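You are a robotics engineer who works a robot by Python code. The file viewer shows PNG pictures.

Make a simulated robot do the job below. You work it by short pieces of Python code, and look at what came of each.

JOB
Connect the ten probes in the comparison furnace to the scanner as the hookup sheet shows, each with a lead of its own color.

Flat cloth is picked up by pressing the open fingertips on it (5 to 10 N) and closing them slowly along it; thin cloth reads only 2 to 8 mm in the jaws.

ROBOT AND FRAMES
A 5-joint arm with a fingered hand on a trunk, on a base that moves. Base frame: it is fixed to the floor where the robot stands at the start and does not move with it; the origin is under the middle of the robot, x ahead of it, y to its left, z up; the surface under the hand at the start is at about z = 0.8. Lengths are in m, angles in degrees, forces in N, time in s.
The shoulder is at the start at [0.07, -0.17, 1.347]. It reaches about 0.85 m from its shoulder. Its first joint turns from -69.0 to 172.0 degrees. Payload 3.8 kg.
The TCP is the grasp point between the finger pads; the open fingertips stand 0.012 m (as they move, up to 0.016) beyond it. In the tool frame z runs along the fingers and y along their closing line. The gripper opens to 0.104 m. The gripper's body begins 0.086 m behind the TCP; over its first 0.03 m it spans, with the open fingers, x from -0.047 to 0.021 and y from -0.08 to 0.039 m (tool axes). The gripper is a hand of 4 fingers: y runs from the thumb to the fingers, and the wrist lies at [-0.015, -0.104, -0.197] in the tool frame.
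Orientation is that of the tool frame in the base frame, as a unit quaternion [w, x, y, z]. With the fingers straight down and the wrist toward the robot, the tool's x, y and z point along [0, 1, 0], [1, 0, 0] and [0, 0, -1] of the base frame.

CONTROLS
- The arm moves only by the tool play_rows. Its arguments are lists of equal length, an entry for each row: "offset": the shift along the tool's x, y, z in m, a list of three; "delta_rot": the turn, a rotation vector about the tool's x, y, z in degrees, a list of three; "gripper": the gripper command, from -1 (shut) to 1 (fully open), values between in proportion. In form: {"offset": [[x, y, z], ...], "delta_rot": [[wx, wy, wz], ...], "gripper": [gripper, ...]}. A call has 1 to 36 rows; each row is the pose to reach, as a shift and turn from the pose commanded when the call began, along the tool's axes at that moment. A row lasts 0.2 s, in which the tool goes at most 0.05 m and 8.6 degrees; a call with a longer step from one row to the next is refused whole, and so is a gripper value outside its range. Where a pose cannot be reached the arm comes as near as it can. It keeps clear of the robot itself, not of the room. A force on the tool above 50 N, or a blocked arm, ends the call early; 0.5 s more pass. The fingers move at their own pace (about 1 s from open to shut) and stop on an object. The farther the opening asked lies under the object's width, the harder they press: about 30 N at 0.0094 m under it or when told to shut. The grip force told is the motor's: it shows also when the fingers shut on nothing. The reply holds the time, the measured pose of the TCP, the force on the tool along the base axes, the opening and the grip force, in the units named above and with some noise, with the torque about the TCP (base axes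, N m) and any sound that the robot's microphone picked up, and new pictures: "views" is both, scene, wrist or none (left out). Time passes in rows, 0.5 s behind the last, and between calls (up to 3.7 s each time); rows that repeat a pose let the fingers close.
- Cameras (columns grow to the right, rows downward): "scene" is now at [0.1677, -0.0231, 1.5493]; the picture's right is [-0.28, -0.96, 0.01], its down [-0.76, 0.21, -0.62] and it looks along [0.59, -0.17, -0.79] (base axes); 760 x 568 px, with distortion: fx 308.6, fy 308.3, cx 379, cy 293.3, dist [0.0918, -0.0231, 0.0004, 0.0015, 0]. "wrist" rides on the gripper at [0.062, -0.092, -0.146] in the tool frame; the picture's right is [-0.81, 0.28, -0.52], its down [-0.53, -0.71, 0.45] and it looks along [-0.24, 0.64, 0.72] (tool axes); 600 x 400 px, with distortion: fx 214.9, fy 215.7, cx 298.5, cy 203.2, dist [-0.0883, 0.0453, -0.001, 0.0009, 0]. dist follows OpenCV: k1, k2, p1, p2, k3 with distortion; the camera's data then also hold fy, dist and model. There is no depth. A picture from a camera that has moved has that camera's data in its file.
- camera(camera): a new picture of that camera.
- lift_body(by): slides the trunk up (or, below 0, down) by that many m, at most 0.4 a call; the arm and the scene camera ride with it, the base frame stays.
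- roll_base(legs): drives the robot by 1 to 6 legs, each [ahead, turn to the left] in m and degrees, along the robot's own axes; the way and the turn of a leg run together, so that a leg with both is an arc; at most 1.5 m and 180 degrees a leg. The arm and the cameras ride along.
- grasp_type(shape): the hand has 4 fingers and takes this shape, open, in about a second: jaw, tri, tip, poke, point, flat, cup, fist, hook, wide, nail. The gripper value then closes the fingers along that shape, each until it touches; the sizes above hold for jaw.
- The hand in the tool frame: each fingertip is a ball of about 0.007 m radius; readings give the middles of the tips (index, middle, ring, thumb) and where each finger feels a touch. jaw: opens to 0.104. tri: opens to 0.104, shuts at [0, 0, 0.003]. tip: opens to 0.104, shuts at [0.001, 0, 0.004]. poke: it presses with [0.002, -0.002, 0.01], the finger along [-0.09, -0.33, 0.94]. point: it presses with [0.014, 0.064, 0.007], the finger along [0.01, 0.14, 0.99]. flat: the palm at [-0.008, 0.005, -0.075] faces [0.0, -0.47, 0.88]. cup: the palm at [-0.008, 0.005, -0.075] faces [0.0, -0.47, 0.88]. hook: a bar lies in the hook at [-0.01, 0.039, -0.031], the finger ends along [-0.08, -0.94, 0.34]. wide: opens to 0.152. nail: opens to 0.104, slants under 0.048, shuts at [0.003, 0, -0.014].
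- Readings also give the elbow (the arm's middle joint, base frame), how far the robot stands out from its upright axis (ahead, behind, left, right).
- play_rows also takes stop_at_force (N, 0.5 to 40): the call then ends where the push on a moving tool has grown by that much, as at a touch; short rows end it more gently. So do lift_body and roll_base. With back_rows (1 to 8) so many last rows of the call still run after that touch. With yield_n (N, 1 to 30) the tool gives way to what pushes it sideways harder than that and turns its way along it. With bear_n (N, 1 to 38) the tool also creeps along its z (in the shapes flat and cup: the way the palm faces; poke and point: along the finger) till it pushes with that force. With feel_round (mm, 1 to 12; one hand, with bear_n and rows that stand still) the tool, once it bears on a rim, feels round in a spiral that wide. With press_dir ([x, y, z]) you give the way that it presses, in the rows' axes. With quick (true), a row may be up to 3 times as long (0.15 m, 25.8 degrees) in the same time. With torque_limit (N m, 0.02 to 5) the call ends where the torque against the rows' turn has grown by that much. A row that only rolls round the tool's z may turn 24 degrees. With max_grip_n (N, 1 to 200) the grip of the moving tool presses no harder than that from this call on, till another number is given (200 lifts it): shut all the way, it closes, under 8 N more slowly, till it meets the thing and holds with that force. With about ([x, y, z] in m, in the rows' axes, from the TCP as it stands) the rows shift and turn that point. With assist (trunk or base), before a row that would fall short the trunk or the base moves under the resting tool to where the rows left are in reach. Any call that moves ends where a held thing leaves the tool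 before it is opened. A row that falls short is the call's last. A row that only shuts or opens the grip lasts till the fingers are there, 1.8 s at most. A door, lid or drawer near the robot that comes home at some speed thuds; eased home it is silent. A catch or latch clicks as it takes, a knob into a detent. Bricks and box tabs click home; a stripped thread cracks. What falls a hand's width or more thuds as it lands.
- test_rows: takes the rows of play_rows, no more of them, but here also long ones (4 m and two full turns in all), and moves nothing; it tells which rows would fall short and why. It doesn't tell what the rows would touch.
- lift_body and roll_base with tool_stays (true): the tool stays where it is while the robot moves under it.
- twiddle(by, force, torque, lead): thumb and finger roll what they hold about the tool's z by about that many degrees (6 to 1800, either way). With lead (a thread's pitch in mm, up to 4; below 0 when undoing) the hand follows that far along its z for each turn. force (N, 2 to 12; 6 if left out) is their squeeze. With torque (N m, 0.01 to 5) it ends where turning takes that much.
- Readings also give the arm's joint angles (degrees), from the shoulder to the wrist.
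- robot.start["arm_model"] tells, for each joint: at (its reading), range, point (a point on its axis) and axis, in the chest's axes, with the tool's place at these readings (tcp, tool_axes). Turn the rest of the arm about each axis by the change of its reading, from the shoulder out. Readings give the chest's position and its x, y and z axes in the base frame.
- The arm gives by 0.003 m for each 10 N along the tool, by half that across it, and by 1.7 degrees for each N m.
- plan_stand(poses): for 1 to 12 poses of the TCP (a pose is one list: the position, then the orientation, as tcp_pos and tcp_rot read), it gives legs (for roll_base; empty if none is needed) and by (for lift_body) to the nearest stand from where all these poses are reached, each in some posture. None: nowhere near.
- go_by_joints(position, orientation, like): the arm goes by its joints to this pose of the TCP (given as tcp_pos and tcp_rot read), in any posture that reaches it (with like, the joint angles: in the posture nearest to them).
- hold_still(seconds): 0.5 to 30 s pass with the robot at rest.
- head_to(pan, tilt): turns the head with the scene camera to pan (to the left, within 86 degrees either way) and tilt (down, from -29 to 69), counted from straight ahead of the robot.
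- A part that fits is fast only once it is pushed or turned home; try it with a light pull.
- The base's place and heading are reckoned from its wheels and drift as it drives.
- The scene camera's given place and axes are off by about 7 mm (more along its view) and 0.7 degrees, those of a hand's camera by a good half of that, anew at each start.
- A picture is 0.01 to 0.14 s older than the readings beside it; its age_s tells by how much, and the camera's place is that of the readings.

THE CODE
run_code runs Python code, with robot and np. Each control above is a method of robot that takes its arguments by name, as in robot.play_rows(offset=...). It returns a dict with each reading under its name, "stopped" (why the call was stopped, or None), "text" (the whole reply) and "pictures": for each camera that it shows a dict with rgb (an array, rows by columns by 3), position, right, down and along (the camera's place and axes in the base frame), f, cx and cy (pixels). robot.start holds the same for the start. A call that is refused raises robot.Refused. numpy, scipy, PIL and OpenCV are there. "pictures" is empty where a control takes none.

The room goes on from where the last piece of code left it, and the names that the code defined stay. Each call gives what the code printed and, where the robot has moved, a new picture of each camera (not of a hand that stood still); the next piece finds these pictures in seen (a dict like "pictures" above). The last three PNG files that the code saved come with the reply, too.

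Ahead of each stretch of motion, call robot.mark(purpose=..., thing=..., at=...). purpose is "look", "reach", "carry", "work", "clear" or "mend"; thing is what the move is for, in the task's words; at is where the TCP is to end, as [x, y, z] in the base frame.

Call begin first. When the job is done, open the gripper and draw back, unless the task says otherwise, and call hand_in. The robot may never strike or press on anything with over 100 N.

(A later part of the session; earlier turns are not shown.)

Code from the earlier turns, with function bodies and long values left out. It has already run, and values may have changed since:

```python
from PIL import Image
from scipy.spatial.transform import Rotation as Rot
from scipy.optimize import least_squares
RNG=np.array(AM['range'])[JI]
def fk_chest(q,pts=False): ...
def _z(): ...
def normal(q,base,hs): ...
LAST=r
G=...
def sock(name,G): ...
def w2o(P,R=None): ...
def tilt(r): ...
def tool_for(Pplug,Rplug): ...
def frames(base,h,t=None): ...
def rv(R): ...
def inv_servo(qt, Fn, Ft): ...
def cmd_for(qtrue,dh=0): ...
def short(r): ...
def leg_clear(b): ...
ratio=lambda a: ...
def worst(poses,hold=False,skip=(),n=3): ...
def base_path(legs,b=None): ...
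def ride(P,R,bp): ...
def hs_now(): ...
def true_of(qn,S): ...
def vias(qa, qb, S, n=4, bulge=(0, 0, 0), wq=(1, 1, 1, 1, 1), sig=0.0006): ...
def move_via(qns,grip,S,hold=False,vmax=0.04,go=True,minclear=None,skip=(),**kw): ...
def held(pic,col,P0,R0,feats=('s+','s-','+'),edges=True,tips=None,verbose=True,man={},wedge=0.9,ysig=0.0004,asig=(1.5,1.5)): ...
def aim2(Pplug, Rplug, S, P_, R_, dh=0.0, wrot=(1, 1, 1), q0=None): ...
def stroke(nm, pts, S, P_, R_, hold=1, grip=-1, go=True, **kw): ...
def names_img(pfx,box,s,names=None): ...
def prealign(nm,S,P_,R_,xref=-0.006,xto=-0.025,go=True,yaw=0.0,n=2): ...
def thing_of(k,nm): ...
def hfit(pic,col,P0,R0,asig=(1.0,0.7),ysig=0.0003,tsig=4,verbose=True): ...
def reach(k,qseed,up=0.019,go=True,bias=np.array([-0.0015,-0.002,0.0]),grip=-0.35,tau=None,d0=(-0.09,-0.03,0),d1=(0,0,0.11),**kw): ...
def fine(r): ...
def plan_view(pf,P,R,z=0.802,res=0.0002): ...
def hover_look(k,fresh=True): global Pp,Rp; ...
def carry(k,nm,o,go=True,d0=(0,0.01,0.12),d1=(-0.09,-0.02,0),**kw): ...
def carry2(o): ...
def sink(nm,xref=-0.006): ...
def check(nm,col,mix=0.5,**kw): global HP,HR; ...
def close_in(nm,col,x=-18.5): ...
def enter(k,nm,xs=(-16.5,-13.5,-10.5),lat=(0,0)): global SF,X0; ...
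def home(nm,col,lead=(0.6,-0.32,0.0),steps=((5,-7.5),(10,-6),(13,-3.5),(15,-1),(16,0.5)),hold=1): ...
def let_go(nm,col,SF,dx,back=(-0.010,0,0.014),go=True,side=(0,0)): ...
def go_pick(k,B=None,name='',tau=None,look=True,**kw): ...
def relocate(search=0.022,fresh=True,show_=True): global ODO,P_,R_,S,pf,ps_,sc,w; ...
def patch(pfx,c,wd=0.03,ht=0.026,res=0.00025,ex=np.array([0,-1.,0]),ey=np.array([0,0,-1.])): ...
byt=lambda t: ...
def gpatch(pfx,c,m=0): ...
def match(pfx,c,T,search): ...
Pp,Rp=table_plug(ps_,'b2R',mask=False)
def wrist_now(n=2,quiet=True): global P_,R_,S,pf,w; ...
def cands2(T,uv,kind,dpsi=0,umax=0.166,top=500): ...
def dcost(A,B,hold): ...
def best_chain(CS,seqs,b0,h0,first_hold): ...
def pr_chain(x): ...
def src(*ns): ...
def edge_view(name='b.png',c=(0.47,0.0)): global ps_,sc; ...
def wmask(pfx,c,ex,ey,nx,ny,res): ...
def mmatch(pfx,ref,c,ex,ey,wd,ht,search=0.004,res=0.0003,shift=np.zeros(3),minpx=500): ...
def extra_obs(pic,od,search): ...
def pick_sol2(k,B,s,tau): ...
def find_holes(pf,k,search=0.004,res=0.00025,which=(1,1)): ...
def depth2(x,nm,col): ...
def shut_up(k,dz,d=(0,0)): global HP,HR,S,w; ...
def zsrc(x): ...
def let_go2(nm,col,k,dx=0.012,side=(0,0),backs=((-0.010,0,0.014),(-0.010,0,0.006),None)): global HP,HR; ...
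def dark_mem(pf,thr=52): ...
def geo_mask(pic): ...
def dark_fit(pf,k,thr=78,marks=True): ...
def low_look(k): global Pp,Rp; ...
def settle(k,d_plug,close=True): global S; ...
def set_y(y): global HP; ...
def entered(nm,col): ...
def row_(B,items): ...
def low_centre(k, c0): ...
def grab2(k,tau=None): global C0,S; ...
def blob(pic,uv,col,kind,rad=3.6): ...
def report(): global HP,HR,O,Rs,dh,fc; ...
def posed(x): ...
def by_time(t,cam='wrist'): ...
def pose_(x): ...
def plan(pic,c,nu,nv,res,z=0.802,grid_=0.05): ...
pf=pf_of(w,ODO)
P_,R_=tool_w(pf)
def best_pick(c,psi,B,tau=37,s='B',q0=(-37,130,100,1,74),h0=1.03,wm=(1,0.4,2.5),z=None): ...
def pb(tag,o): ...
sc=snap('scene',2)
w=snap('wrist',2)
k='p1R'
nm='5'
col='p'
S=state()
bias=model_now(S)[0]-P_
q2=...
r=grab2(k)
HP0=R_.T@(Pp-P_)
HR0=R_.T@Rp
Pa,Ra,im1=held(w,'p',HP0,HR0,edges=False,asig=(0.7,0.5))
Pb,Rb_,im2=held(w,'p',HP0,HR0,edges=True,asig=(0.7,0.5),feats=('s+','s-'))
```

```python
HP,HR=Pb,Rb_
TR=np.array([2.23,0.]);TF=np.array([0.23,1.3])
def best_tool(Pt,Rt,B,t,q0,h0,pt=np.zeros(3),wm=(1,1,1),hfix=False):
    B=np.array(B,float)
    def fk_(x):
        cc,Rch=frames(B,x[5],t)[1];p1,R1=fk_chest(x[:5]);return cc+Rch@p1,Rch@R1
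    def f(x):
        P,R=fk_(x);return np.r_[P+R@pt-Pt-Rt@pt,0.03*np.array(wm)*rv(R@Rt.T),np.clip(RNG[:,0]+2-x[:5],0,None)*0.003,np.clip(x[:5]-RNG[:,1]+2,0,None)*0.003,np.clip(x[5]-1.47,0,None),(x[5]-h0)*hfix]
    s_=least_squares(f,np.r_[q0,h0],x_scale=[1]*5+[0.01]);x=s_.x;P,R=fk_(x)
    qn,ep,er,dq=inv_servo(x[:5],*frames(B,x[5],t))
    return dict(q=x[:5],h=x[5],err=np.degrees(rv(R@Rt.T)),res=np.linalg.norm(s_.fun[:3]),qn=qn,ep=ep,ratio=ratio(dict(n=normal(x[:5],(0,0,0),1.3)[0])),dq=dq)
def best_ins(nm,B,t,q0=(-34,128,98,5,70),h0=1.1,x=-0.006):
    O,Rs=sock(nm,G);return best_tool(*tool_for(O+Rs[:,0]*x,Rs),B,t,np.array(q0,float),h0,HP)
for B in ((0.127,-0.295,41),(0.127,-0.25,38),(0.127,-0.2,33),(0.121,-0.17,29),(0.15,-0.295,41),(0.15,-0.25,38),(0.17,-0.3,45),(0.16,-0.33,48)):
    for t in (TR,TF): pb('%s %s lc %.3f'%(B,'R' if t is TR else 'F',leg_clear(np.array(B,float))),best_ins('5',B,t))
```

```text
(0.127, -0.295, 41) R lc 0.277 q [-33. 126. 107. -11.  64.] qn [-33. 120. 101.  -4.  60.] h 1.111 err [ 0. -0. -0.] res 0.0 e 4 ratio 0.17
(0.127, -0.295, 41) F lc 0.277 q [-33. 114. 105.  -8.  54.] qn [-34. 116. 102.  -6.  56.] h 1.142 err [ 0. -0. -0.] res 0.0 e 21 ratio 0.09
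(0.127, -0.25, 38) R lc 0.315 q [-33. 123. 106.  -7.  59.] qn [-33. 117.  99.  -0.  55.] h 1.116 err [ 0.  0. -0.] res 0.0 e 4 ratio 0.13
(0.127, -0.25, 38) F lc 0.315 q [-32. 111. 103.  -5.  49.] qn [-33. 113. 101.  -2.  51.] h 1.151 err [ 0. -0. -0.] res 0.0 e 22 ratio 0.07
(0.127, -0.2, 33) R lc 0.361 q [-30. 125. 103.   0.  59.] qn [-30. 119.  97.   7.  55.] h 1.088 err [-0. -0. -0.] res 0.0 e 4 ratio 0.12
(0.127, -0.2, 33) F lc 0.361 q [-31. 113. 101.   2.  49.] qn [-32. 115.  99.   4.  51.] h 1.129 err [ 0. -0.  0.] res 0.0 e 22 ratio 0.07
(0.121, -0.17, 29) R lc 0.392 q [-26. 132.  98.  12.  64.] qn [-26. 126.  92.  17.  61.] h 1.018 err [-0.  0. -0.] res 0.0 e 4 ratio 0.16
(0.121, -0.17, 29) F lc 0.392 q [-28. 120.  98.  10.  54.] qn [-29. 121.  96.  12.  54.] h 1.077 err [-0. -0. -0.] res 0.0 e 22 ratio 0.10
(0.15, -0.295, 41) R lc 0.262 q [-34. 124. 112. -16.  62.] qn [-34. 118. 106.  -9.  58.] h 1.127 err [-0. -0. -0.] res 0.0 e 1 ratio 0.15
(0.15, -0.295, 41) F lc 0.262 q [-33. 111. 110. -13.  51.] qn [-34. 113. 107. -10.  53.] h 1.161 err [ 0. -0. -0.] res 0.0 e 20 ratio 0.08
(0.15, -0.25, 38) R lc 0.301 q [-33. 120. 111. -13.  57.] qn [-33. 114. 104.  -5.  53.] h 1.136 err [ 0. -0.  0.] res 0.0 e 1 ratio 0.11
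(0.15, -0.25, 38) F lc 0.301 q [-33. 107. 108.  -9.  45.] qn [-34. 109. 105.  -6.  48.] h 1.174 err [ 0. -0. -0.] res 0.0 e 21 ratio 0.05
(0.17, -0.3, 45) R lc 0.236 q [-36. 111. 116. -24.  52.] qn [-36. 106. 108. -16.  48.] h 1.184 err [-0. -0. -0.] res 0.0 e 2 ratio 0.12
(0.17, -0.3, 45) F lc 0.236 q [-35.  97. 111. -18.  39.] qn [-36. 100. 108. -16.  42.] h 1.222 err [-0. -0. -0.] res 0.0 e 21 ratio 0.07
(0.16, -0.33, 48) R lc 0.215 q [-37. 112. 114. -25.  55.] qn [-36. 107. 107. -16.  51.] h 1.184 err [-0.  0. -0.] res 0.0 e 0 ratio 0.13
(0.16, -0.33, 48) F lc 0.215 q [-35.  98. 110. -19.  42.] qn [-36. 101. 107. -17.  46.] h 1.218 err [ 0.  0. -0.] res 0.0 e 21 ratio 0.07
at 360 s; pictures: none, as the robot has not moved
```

```python
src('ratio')
out=[]
for u in (0.09,0.11,0.13):
    for v in (-0.38,-0.34,-0.30,-0.26):
        for th in (36,40,44,48):
            B=(u,v,th);a=best_ins('5',B,TR);b_=best_ins('5',B,TF)
            if max(a['res'],b_['res'])<0.0005 and max(np.abs(a['err']).max(),np.abs(b_['err']).max())<1.5:
                print(B,'R: q2 %.0f h %.3f e %.0f r %.2f | F: q2 %.0f h %.3f e %.0f r %.2f'%(a['q'][1],a['h'],a['ep']*1e3,a['ratio'],b_['q'][1],b_['h'],b_['ep']*1e3,b_['ratio']),a['q'].round(),b_['q'].round())
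```

```text
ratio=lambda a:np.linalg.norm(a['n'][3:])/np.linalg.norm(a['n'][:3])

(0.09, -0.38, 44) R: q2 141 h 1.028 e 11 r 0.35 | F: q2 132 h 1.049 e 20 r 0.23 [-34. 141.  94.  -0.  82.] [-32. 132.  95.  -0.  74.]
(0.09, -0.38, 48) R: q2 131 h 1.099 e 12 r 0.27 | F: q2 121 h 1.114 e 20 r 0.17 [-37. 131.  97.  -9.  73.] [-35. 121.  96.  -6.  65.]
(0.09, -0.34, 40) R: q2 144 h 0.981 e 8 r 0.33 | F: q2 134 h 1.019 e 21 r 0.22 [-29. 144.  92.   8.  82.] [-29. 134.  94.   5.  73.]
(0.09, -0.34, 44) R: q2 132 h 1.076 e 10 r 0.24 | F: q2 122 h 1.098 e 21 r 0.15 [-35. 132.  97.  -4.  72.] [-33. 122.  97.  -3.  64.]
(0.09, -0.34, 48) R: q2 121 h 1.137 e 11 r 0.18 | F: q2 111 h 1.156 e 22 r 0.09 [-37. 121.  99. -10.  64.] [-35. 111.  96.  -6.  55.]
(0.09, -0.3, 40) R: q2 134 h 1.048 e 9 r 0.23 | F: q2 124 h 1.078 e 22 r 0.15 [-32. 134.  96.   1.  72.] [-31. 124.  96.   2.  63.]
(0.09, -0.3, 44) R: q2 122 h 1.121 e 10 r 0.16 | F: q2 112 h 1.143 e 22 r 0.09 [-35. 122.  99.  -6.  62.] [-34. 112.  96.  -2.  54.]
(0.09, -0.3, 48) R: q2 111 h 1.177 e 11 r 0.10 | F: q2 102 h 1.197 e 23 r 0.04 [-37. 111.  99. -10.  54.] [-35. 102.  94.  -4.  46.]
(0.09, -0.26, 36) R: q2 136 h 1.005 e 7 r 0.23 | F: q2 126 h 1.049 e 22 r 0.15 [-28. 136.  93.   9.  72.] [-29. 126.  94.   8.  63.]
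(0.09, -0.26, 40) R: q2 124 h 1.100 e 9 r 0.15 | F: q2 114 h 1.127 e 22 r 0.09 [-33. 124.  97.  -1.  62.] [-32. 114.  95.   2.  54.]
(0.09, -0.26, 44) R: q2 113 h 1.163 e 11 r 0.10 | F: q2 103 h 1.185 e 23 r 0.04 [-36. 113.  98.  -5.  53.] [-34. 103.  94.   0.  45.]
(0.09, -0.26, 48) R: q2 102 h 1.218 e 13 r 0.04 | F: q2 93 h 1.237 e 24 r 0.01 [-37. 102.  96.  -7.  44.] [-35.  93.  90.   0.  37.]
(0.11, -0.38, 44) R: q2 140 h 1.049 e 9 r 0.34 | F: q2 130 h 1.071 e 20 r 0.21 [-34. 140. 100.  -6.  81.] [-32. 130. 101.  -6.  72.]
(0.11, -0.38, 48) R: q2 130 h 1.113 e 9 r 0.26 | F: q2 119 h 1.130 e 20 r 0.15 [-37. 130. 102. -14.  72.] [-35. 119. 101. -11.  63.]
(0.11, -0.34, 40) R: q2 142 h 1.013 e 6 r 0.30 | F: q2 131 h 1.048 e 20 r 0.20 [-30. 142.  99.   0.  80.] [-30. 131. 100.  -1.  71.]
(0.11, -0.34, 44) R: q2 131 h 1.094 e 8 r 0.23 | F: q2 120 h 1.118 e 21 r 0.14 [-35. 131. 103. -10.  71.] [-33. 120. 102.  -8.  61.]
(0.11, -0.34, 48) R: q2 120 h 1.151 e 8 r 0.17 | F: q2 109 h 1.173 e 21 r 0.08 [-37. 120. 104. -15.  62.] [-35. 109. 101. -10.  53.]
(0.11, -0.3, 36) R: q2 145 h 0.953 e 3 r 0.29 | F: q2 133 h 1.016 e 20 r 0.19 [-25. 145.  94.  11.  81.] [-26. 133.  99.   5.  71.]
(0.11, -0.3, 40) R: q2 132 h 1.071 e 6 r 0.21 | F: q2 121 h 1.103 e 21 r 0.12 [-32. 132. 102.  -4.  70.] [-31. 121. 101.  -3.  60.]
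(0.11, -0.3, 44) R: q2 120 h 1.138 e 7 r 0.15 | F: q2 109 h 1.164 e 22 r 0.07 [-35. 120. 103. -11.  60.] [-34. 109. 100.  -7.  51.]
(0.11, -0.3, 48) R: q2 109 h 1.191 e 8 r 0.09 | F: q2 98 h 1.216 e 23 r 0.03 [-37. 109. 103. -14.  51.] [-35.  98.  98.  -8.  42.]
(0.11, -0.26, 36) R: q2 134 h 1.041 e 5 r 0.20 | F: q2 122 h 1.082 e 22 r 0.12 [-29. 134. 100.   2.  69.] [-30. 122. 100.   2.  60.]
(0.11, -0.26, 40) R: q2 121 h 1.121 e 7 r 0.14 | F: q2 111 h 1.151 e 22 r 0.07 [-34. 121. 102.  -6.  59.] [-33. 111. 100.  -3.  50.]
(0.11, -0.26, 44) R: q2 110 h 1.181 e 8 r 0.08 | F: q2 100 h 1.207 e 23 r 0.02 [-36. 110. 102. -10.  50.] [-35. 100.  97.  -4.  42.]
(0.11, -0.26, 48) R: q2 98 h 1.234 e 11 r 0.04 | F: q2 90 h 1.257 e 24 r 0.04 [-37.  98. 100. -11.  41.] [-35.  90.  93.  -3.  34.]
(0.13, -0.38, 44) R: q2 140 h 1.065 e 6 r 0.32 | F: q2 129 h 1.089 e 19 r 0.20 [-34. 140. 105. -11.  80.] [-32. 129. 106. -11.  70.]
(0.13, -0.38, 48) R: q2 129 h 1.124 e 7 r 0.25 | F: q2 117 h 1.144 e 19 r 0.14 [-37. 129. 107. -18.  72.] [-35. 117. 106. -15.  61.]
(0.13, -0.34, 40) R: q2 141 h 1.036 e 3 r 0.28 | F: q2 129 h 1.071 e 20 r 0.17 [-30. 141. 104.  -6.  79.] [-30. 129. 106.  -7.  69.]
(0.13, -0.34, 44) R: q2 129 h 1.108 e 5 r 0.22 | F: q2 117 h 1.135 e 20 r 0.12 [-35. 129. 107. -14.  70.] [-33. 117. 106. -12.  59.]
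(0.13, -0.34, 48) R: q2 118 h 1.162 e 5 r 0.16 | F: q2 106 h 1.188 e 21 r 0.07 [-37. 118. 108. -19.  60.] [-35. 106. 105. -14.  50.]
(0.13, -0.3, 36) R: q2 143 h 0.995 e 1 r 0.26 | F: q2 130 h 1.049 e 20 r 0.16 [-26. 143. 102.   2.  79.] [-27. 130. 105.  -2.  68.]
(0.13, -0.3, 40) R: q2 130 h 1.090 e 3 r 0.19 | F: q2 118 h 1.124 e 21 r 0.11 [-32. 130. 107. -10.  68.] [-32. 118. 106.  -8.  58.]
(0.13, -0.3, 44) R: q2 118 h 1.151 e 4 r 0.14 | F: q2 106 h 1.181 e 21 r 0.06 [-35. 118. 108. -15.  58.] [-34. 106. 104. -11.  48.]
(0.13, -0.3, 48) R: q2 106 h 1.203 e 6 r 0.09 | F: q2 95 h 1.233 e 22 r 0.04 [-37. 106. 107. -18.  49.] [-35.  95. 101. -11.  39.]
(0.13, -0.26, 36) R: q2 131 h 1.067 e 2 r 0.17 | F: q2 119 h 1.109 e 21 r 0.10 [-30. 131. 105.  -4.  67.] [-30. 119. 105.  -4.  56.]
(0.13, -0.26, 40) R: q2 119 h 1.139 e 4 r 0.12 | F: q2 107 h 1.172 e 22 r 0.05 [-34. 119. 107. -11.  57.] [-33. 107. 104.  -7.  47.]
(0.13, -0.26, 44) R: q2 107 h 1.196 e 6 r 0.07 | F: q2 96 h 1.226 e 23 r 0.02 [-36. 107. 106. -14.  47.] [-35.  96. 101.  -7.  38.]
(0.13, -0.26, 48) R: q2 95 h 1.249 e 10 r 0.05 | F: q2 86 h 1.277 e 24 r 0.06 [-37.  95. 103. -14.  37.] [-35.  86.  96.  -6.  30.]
at 360 s; pictures: none, as the robot has not moved
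```

```python
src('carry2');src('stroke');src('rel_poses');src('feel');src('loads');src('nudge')
lg=[[0.07,3.5]];B=base_path(lg)[-1];print(B)
for t in (TR,TF): pb('ins',best_ins('5',B,t,h0=1.05))
a=best_ins('5',B,TF,h0=1.05);O,Rs=sock('5',G)
b_=best_tool(*tool_for(O+Rs[:,0]*-0.045+[0,0,0.004],Rs),B,TF,a['q'],a['h'],HP,hfix=True);pb('pre',b_)
o=dict(qn=b_['qn'],dh=a['h']-hs_now(),lg=lg)
carry(k,nm,o,go=False,d0=(0,0,0.04),d1=(-0.01,0,0))
```

```text
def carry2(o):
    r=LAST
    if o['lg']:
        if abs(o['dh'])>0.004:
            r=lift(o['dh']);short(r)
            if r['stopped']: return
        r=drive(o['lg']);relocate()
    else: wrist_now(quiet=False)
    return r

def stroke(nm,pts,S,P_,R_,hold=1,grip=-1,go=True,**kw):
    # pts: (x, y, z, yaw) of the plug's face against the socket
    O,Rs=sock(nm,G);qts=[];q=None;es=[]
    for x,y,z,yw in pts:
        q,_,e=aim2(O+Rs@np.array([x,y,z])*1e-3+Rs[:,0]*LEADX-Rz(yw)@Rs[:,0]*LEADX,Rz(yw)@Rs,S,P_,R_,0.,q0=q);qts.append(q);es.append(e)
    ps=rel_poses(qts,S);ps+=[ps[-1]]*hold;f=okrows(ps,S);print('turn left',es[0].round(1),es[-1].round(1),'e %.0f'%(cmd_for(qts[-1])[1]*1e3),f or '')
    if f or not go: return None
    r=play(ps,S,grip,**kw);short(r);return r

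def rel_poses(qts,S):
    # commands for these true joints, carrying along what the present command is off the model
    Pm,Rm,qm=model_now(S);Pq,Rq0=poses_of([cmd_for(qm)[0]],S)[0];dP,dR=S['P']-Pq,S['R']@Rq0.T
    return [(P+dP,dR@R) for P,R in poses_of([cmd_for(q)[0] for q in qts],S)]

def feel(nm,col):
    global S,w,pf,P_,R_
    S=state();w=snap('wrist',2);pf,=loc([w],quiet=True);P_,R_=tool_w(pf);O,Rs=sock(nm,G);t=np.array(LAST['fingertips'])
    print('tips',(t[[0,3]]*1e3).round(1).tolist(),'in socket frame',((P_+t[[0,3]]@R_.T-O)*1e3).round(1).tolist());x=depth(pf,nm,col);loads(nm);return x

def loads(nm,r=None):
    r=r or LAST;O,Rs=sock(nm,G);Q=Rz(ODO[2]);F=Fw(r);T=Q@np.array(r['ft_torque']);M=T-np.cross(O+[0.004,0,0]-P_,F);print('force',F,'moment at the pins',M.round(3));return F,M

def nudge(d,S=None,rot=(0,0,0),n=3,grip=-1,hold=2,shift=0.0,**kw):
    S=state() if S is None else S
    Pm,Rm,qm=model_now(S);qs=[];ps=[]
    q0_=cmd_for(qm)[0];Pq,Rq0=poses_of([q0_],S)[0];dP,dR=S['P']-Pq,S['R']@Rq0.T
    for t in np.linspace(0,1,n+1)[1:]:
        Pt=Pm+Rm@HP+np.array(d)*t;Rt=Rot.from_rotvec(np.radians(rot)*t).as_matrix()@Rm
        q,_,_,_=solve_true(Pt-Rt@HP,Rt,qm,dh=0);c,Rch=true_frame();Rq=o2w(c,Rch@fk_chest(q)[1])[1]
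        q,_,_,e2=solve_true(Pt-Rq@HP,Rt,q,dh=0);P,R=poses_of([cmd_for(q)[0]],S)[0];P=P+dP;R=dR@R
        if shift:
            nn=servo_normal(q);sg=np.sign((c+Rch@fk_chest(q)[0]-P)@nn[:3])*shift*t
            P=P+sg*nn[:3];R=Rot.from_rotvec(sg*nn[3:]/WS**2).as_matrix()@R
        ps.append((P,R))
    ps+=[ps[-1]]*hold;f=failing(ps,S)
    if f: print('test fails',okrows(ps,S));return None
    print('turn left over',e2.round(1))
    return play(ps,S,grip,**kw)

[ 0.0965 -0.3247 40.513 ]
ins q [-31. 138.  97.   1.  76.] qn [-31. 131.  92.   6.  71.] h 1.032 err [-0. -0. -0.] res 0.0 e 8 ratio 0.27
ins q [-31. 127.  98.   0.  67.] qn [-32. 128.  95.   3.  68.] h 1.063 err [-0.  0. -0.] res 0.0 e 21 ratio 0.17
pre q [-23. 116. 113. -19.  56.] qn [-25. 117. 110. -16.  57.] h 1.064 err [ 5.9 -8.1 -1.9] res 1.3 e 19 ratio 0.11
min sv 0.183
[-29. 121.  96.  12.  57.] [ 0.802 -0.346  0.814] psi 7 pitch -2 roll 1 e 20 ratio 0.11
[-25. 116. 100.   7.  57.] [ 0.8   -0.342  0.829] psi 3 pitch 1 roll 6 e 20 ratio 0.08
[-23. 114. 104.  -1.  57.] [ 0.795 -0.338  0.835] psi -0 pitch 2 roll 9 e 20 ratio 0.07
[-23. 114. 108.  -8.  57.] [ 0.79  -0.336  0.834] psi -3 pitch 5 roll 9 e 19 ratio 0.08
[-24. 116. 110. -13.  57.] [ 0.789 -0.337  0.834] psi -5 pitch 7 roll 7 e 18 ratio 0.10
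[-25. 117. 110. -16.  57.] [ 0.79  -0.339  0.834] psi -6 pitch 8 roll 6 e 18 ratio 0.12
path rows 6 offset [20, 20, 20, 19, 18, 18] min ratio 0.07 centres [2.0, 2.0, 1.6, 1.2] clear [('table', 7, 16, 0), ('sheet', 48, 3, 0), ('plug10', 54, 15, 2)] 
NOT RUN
at 360 s; pictures: scene, wrist
```

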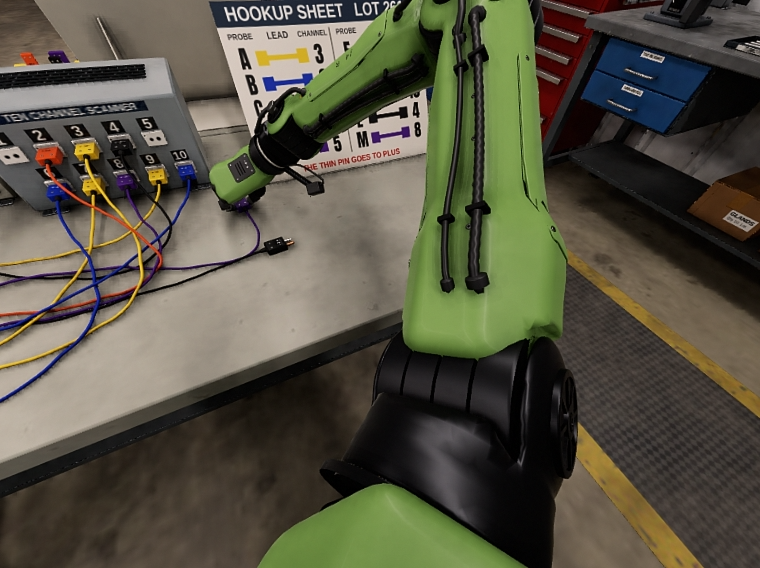

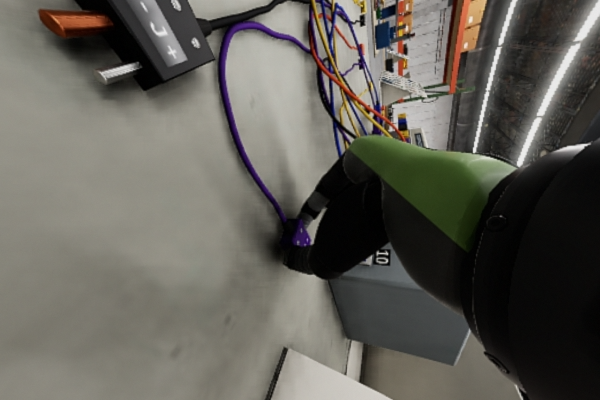

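```python
lg=[[0.065,3.5]];bp=base_path(lg);dh=0.078
rd=ride(P_+[0,0,dh],R_,bp);print(worst(rd,True),(rd[-1][0]+rd[-1][1]@HP).round(3),bp[-1])
for t in (TR,TF): pb('ins',best_ins('5',bp[-1],t,h0=1.05))
if worst(rd,True)[0][1]>12:
    robot.mark(purpose='carry',thing=thing_of(k,nm),at=w2o(tool_for(*sock(nm,G))[0]).tolist())
    r=carry2(dict(dh=dh,lg=lg));short(r);print(r.get('touch'),r['fingertips'])
    Pb,Rb_,im2=held(w,'p',HP,HR,edges=True,asig=(0.7,0.5),feats=('s+','s-'));Pa,Ra,im1=held(w,'p',HP,HR,edges=False,asig=(0.7,0.5));Image.fromarray(np.hstack([im1,im2])).save('a.png')
```

```text
[('scanner', 18, 16, 5), ('plug4', 23, 1, 5), ('plug10', 25, 15, 4)] [ 0.85  -0.258  0.884] [ 0.0926 -0.3278 40.513 ]
ins q [-31. 139.  95.   2.  77.] qn [-31. 132.  91.   7.  73.] h 1.022 err [ 0. -0.  0.] res 0.0 e 8 ratio 0.28
ins q [-30. 129.  96.   2.  69.] qn [-32. 130.  94.   4.  70.] h 1.053 err [-0.  0. -0.] res 0.0 e 21 ratio 0.18
t 361.1 F [ 0.7 -0.3 -0.4] now [ 0.7 -0.3 -0.4] T [-0.01, 0.02, -0.01] tilt [0.26 1.32] w 0.0219 13.2 [-30.5 121.7  95.8  12.3  55.2] []
drove [[0.065, 3.5]] None tilt [1.48 0.5 ] F [ 0.2 -0.1  0.2]
loc ['1,********', '***'] rms 0.07 pe [[-0.5, -0.2, 0.3, -0.0, 0.0, -0.0], [0.5, 0.2, 0.9, 0.1, -0.0, -0.0]] base [ 0.095 -0.329 40.519]
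tool [ 0.8252 -0.2704  0.8922] model-seen [-1.4 -3.5 -1.7] hs 1.067 base off wheels [-0.001 -0.001  0.184]
t 362.9 F [ 0.2 -0.1  0.2] now [ 0.2 -0.1  0.2] T [0.01, 0.07, 0.0] tilt [1.48 0.5 ] w 0.0212 13.3 [-30.8 125.2  98.3   9.6  57.7] []
[[0.0016, 0.0142, 0.0046], None, None, [-0.0003, -0.0131, 0.0032]] [[0.0011, 0.0175, 0.0042], [-0.0081, -0.003, -0.0595], [-0.0254, -0.0043, -0.066], [0.0013, -0.0174, 0.0028]]
held: pinch in plug [-19.6   0.    0. ] tau 35.8 yaw 0.5 roll -0.3 res {'s+': [0.7, -0.0], 's-': [1.1, -0.2]} pin tip [-26.9   0.3  23.8]
held: pinch in plug [-19.6   0.1   1.2] tau 38.3 yaw -0.1 roll -0.2 res {'s+': [-0.1, 0.2], 's-': [0.2, -0.1], '+': [-0.0, -0.1]} pin tip [-25.3  -0.1  25.9]
at 363 s; pictures: scene, wrist, b.png, a.png
```

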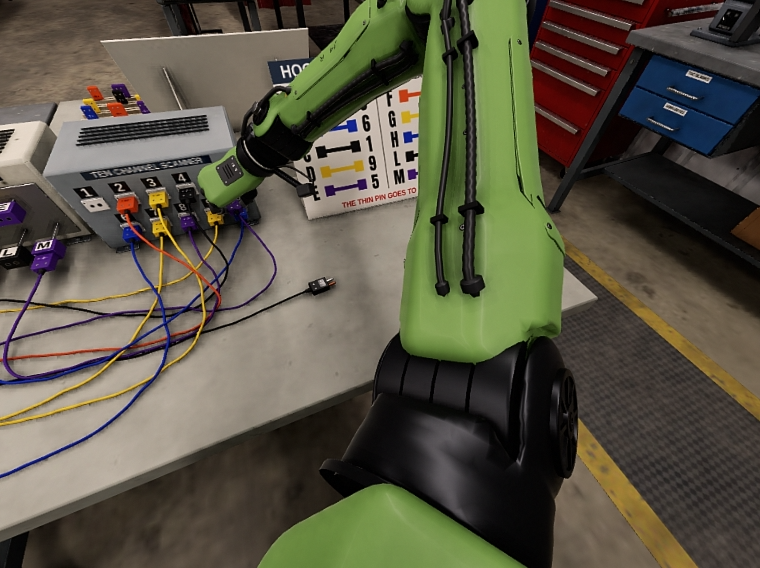

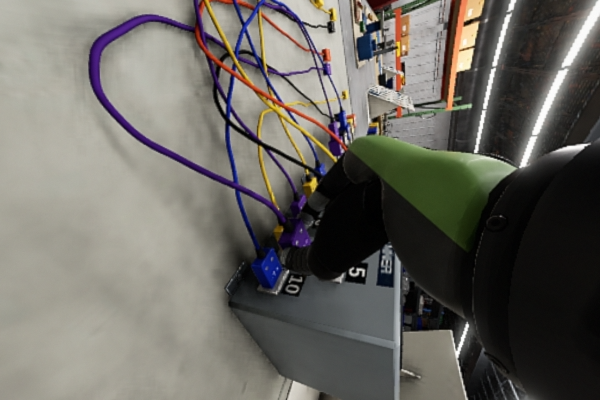

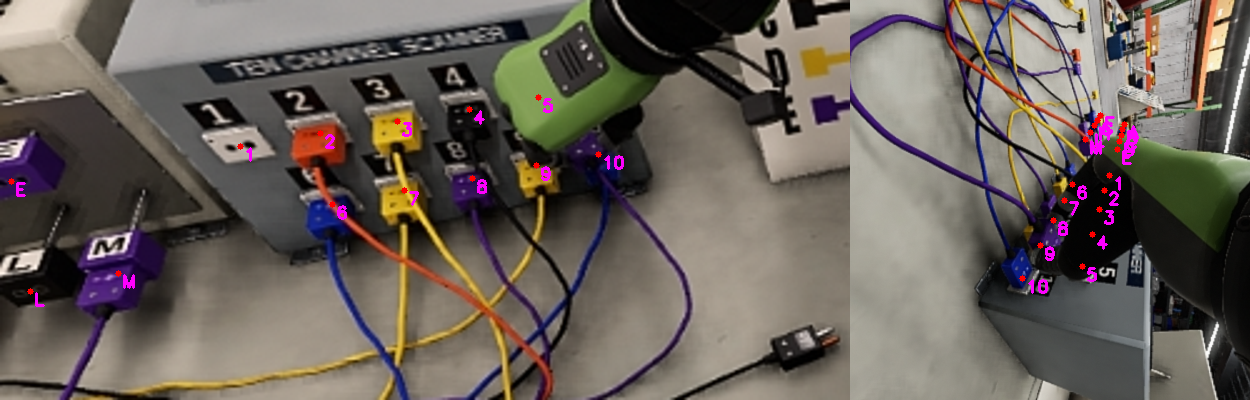

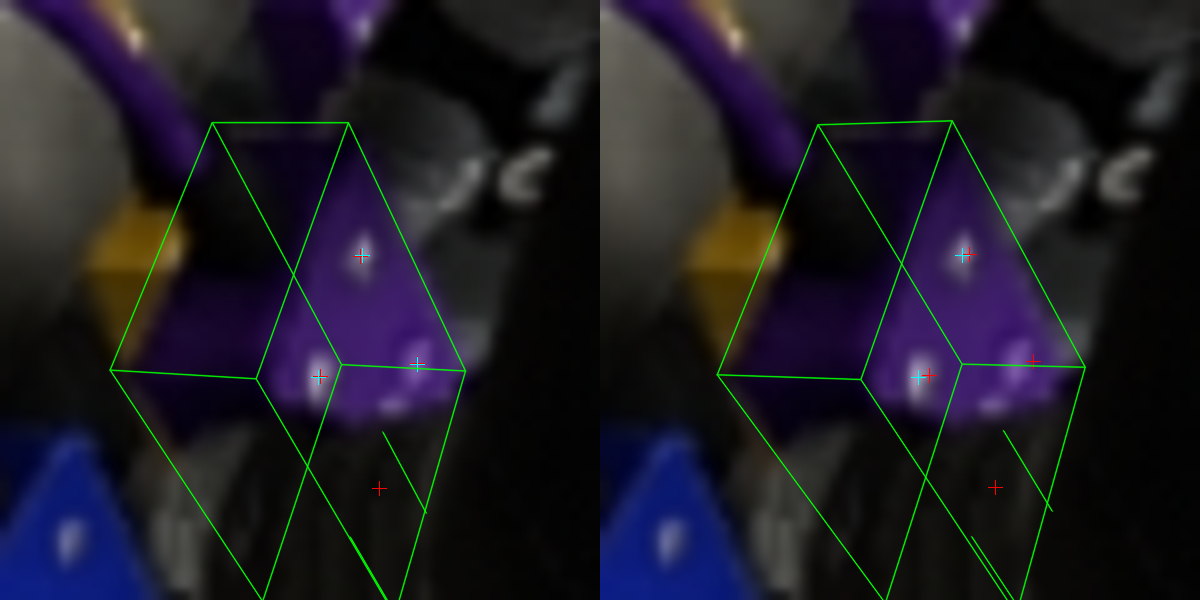

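```python
r_=robot.camera(camera='wrist');print([x for x in r_.keys()]);print(r_['text'][:600])
p_=r_['pictures']['wrist'];print(p_['position'],w['position'],seen['wrist']['position'])
s_=robot.camera(camera='scene')['pictures']['scene'];print(s_['position'],sc['position'],LAST['chest position'])
```

```text
['stopped', 'text', 'taken', 'pictures']
taken
[ 0.6078 -0.5477  0.9687] [ 0.6078 -0.5477  0.9687] [ 0.6078 -0.5477  0.9687]
[ 0.1625 -0.3985  1.2713] [ 0.1625 -0.3985  1.2713] [0.0453, -0.3711, 1.0727]
at 363 s; pictures: none, as the robot has not moved
```

```python
Pc,Rc,im3=hfit(w,'p',Pa,Ra)
HP=(Pa+Pc)/2;HR=Rot.from_matrix([Ra,Rc]).mean().as_matrix();print(((HP+HR[:,0]*0.015)*1e3).round(1))
O,Rs=sock(nm,G);print('face',((P_+R_@HP-O)*1e3).round(1),np.degrees(rv(R_@HR@Rs.T)).round(1))
for xto in (-0.028,-0.024): prealign(nm,S,P_,R_,xto=xto,go=False)
```

```text
hfit: pinch in plug [-19.5  -0.1   0.8] tau 39.1 yaw -0.2 roll 1.0 rms 0.119 pin tip [-25.1  -0.4  25.9]
[-25.2  -0.2  25.9]
face [-38.3 -19.7 -17.9] [-1.9 -0.2 11. ]
dh -39.0 q [-31. 135.  93.   7.  75.] turn at start [ 3.6 -0.4  2. ] at end [-1.8  0.  -1.2] e 7..11
way down [('plug4', 9, 0, 7), ('scanner', 14, 16, 0), ('plug10', 43, 3, 7)]
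path rows 4 offset [8, 8, 7, 7] min ratio 0.12 centres [2.0, 1.6] clear [('scanner', 14, 16, 3), ('plug4', 22, 0, 1), ('plug10', 37, 15, 0)] 
NOT RUN
dh -39.0 q [-31. 135.  93.   7.  75.] turn at start [ 2.9 -0.3  1.6] at end [-1.8  0.  -1.2] e 8..11
way down [('plug4', 8, 1, 7), ('scanner', 10, 16, 0), ('plug10', 44, 3, 7)]
path rows 4 offset [8, 8, 8, 8] min ratio 0.12 centres [2.0, 1.6] clear [('scanner', 10, 16, 3), ('plug4', 21, 0, 1), ('plug10', 37, 15, 0)] 
NOT RUN
at 363 s; pictures: scene, wrist
```

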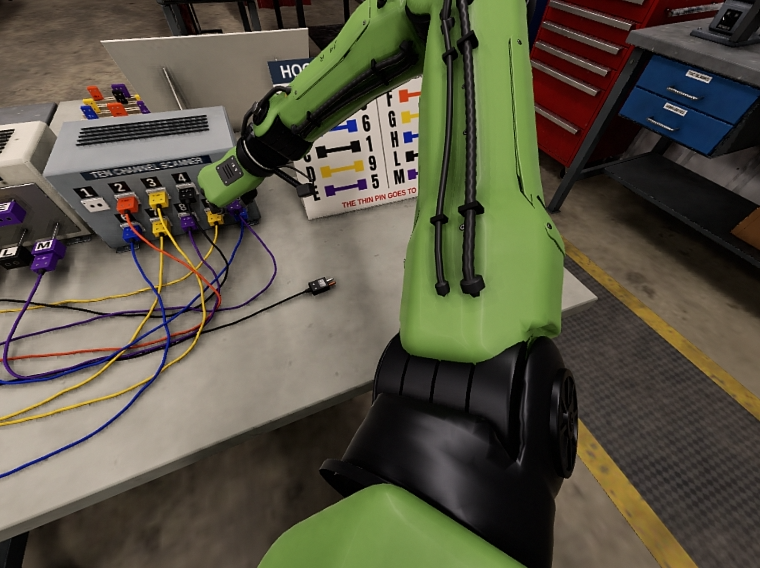

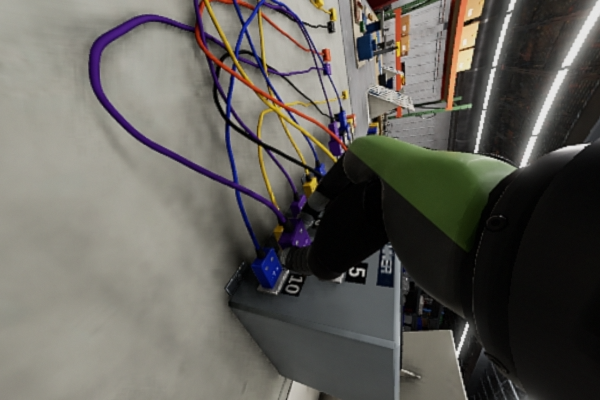

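```python
def prearm(nm,xref=-0.006,xto=-0.028,go=True,n=2,minclear=5):
    O,Rs=sock(nm,G);q,dh,e=aim2(O+Rs[:,0]*xref,Rs,S,P_,R_,None);q2,_,e2=aim2(O+Rs[:,0]*xto,Rs,S,P_,R_,dh,q0=q);qn,ep,_=cmd_for(q2,dh)
    Pe,Re,_=true_of(qn,S);wd=worst([(Pe+[0,0,z],Re) for z in np.linspace(0,dh,8)],True);print('dh %.1f'%(dh*1e3),'q',q.round(),'turn at start',e2.round(1),'way down',wd)
    if wd[0][1]<3: print('NO ROOM');return None
    V=(vias(S['q'],qn,S,n,(-0.004,0,0)) if abs(qn-S['q']).max()>8 else [])+[qn]
    return move_via(V,-1,S,hold=True,go=go,minclear=minclear)
def look_held(col,**kw):
    Pa,Ra,im1=held(w,col,HP,HR,edges=False,asig=(0.7,0.5),**kw);Pc,Rc,im3=hfit(w,col,HP,HR)
    Image.fromarray(np.hstack([im1,names_img(pf,(200,130,400,330),3)])).save('a.png')
    O,Rs=sock(nm,G);print('face',((P_+R_@HP-O)*1e3).round(1),np.degrees(rv(R_@HR@Rs.T)).round(1));return (Pa+Pc)/2,Rot.from_matrix([Ra,Rc]).mean().as_matrix()
r=prearm(nm)
if r is not None: wrist_now(3,False);Pn,Rn=look_held('p')
```

```text
dh -39.0 q [-31. 135.  93.   7.  75.] turn at start [ 3.6 -0.4  2. ] way down [('plug4', 9, 0, 7), ('scanner', 14, 16, 0), ('plug10', 43, 3, 7)]
path rows 4 offset [8, 8, 7, 7] min ratio 0.12 centres [2.0, 1.6] clear [('scanner', 14, 16, 3), ('plug4', 22, 0, 1), ('plug10', 37, 15, 0)] 
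t 364.2 F [1.  0.  0.1] now [1.  0.  0.1] T [-0.01, -0.01, 0.01] tilt [1.47 0.5 ] w 0.021 13.3 [-26.6 130.2  99.7   3.9  71.2] []
loc ['1,5,*****'] rms 0.11 pe [[0.1, -0.2, 0.2, 0.1, 0.1, -0.1]] base [ 0.095 -0.325 40.209]
held: pinch in plug [-20.7  -0.    1.6] tau 37.6 yaw 1.1 roll -0.2 res {'s+': [-0.1, -0.2], 's-': [0.1, -0.1], '+': [-0.0, 0.6]} pin tip [-26.1   0.8  26.6]
hfit: pinch in plug [-19.   -0.    0.9] tau 40.6 yaw 2.1 roll 0.5 rms 0.046 pin tip [-24.    1.   26.4]
face [-28.9  -1.5  37. ] [ 3.7 -0.6  1.8]
at 364 s; pictures: scene, wrist, a.png
```

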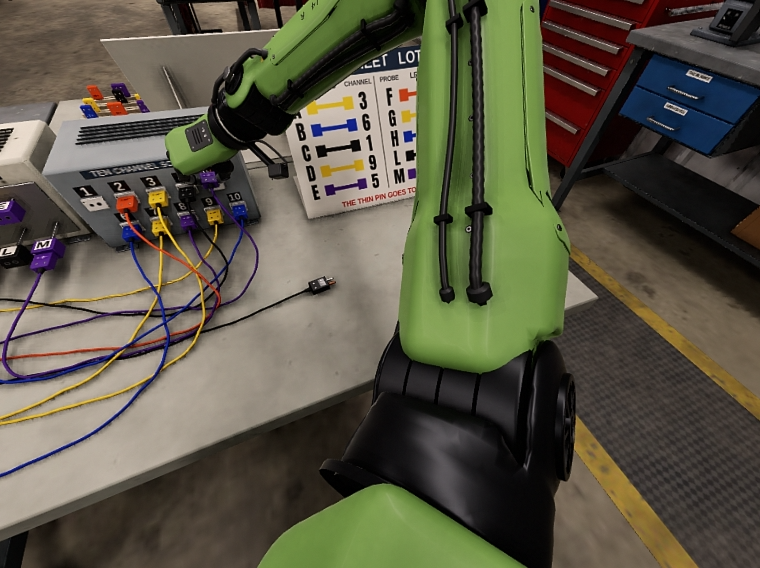

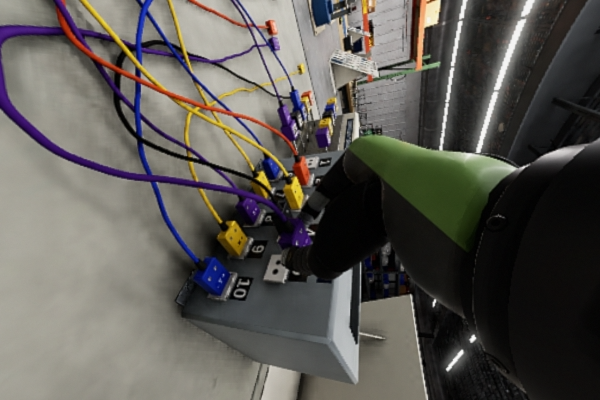

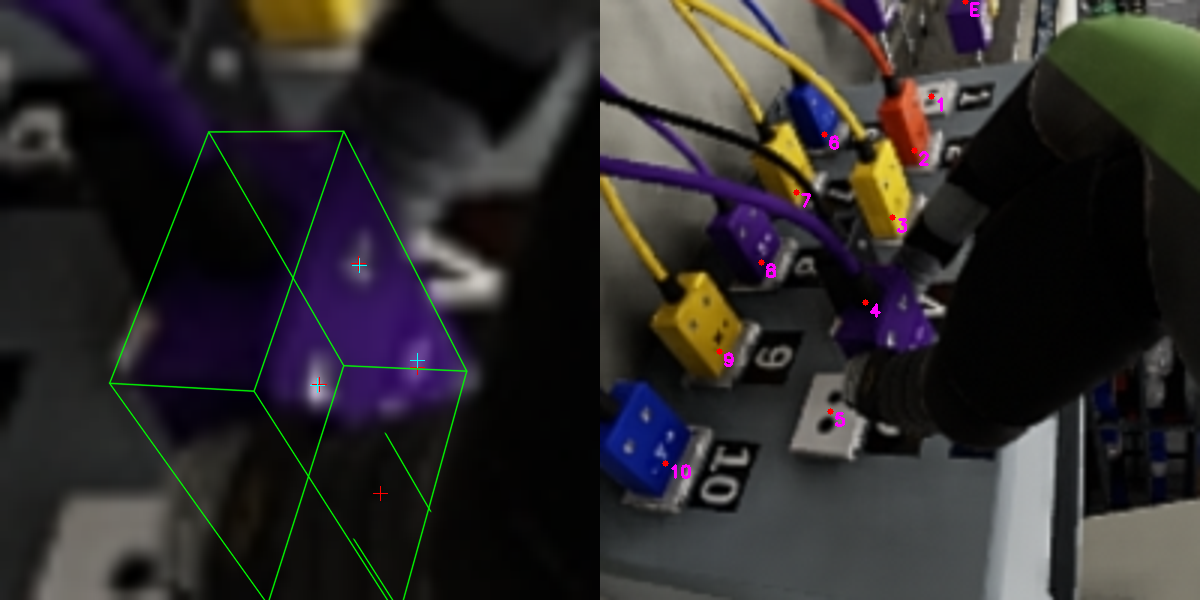

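```python
HP=(HP+Pn)/2;HR=Rot.from_matrix([HR,Rn]).mean().as_matrix()
r=sink(nm)
wrist_now(3,False);Pn,Rn=look_held('p')
```

```text
dh -34.2 face then [-29.6  -0.7   2.6] [('plug4', 7, 0, 7), ('scanner', 13, 16, 0), ('plug10', 48, 3, 7)]
t 365.3 F [ 0.8 -0.7  0.2] now [ 0.8 -0.7  0.2] T [0.02, 0.03, -0.01] tilt [1.47 0.5 ] w 0.021 12.6 [-26.5 130.2  99.4   4.2  71.2] []
loc ['1,***'] rms 0.11 pe [[0.7, -0.9, 0.9, 0.0, -0.0, -0.0]] base [ 0.095 -0.326 40.214]
held: pinch in plug [-20.6  -0.    1.6] tau 38.1 yaw 1.0 roll -0.2 res {'s+': [-0.1, -0.2], 's-': [0.1, -0.0], '+': [-0.0, 0.5]} pin tip [-25.9   0.7  26.7]
hfit: pinch in plug [-19.3  -0.    0.8] tau 38.1 yaw 0.6 roll 0.3 rms 0.048 pin tip [-25.3   0.1  25.2]
face [-28.1  -0.9   4.2] [ 3.8 -0.6  2.9]
at 365 s; pictures: scene, wrist, a.png
```

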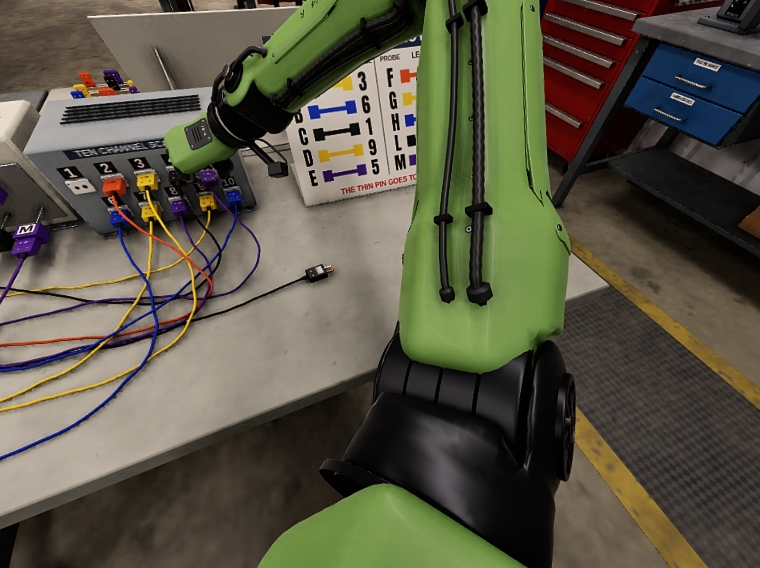

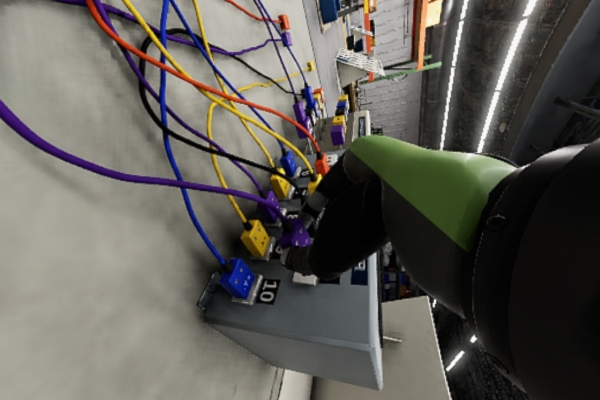

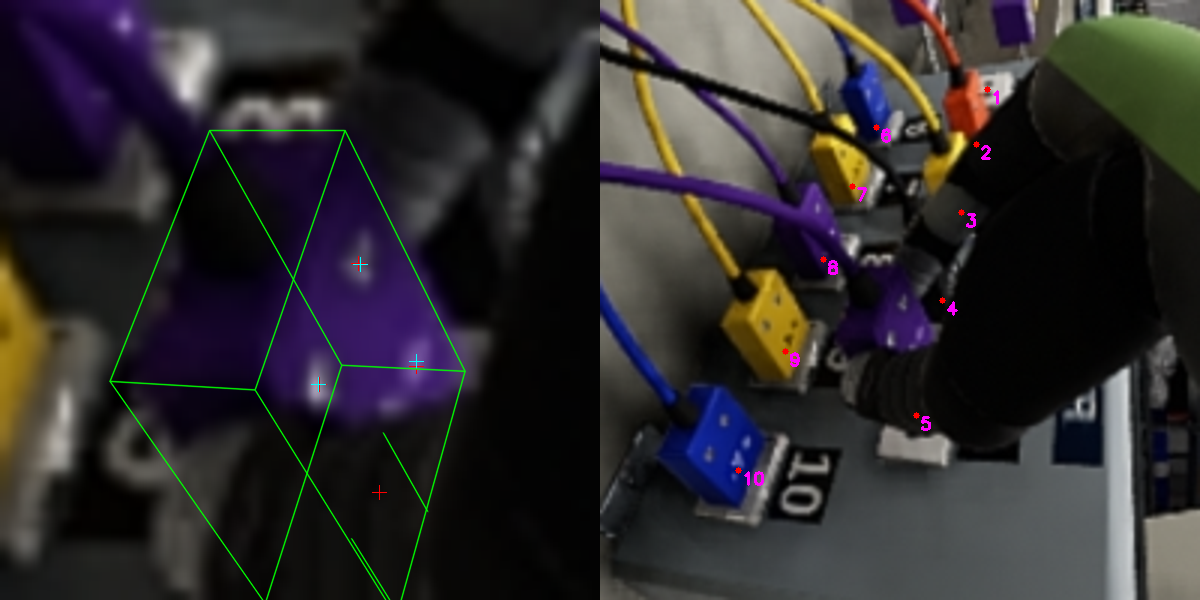

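```python
HP=(HP+Pn)/2;HR=Rot.from_matrix([HR,Rn]).mean().as_matrix()
def approach(nm,x=-18.5):
    O,Rs=sock(nm,G);d=(P_+R_@HP-O)*1e3;n=max(1,int(np.ceil(abs(x-d[0])/7)))
    return stroke(nm,[(d[0]+(x-d[0])*t,d[1]*(1-t)**2,d[2]*(1-t)**2,0) for t in np.linspace(0,1,n+1)[1:]],S,P_,R_,hold=0)
r=approach(nm)
wrist_now(3,False);Pn,Rn=look_held('p');O,Rs=sock(nm,G);print('pin tips',((P_+R_@(HP+HR[:,0]*0.015)-O)*1e3).round(1),((P_+R_@(Pn+Rn[:,0]*0.015)-O)*1e3).round(1))
```

```text
turn left [ 3.  -0.4  1.7] [ 2.  -0.2  1.2] e 10 
t 366.2 F [ 0.   0.7 -0.2] now [ 0.   0.7 -0.2] T [-0.03, 0.04, -0.01] tilt [1.47 0.5 ] w 0.0211 12.9 [-29.4 133.5  96.8   4.6  74.6] []
loc ['1,****'] rms 0.13 pe [[0.3, -0.4, 0.4, 0.1, -0.0, 0.0]] base [ 0.095 -0.326 40.26 ]
held: pinch in plug [-21.2   0.    1.8] tau 37.9 yaw 0.4 roll -0.3 res {'s+': [-0.3, -0.1], 's-': [0.3, -0.0], '+': [-0.0, 0.2]} pin tip [-25.7   0.5  27.2]
hfit: pinch in plug [-19.2  -0.    0.8] tau 39.5 yaw -0.6 roll -0.1 rms 0.051 pin tip [-24.1  -0.6  26. ]
face [-18.5  -0.1  -1. ] [ 2.  -0.1  1. ]
pin tips [-3.5  0.1 -1. ] [-3.6 -0.2 -1.7]
at 366 s; pictures: scene, wrist, a.png
```

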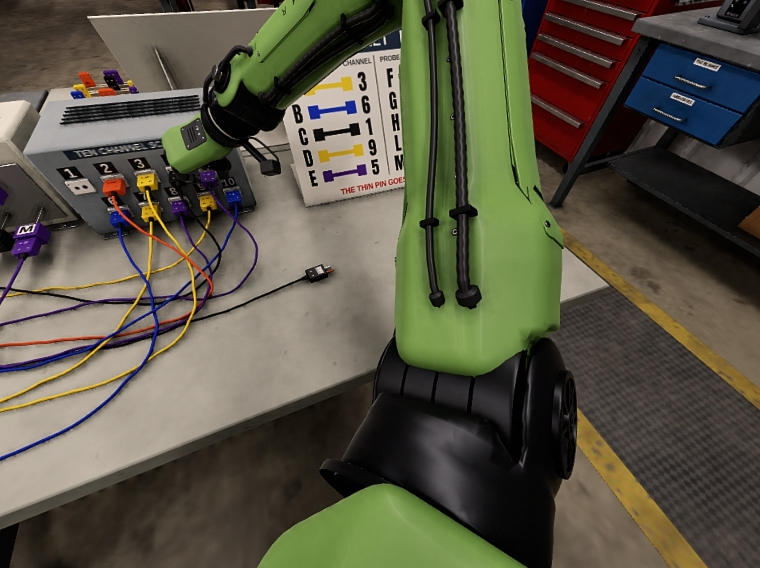

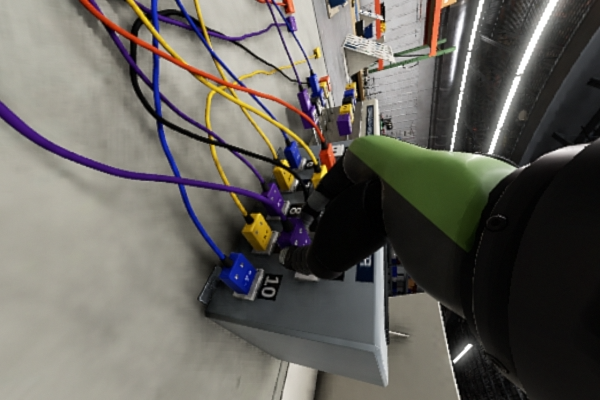

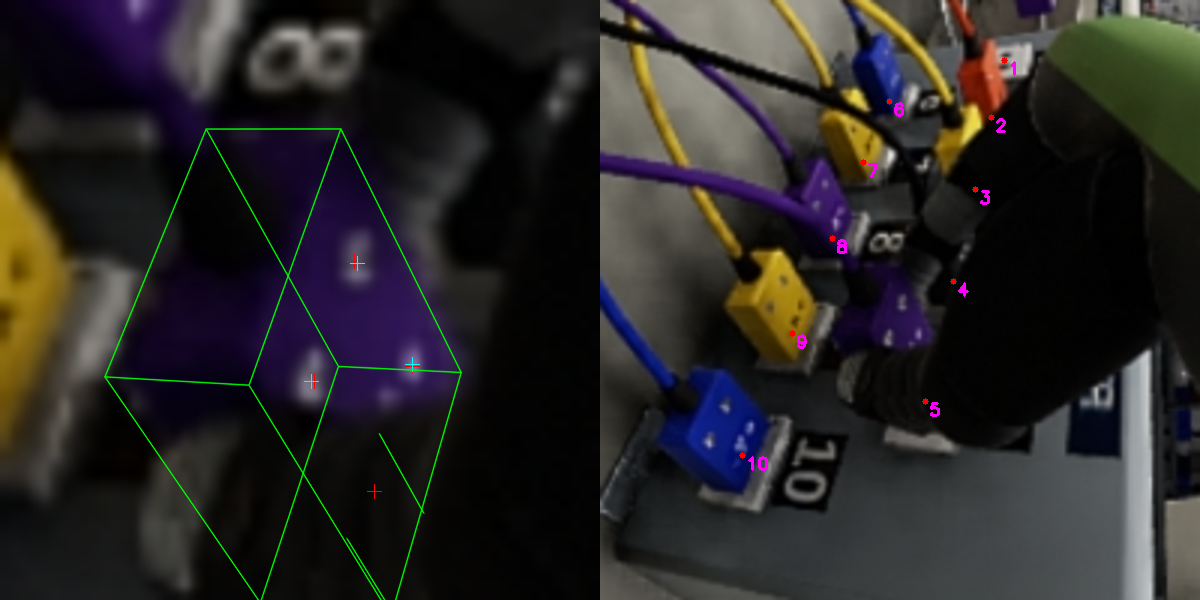

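```python
HP=HP+(Pn-HP)*0.4;HR=Rot.from_rotvec(rv(Rn@HR.T)*0.4).as_matrix()@HR
ok=enter(k,nm,lat=(0,0.2));print(ok);print(entered(nm,col),tilt(LAST))
```

```text
turn left [ 1.6 -0.1  1. ] [ 0.7 -0.   0.5] e 11 
t 367.3 F [-2.8  1.2  0.7] now [-2.8  1.2  0.7] T [0.02, 0.04, 0.02] tilt [1.46 0.48] w 0.0214 22.4 [-30.6 135.1  94.6   6.3  75.5] []
face [-12.5   0.3   0.8] F [-2.8  1.2  0.7]
True
pin tips now [3.3 1.  1.3] F [-2.8  1.2  0.7]
True [1.4557 0.4758]
at 367 s; pictures: scene, wrist, a.png
```

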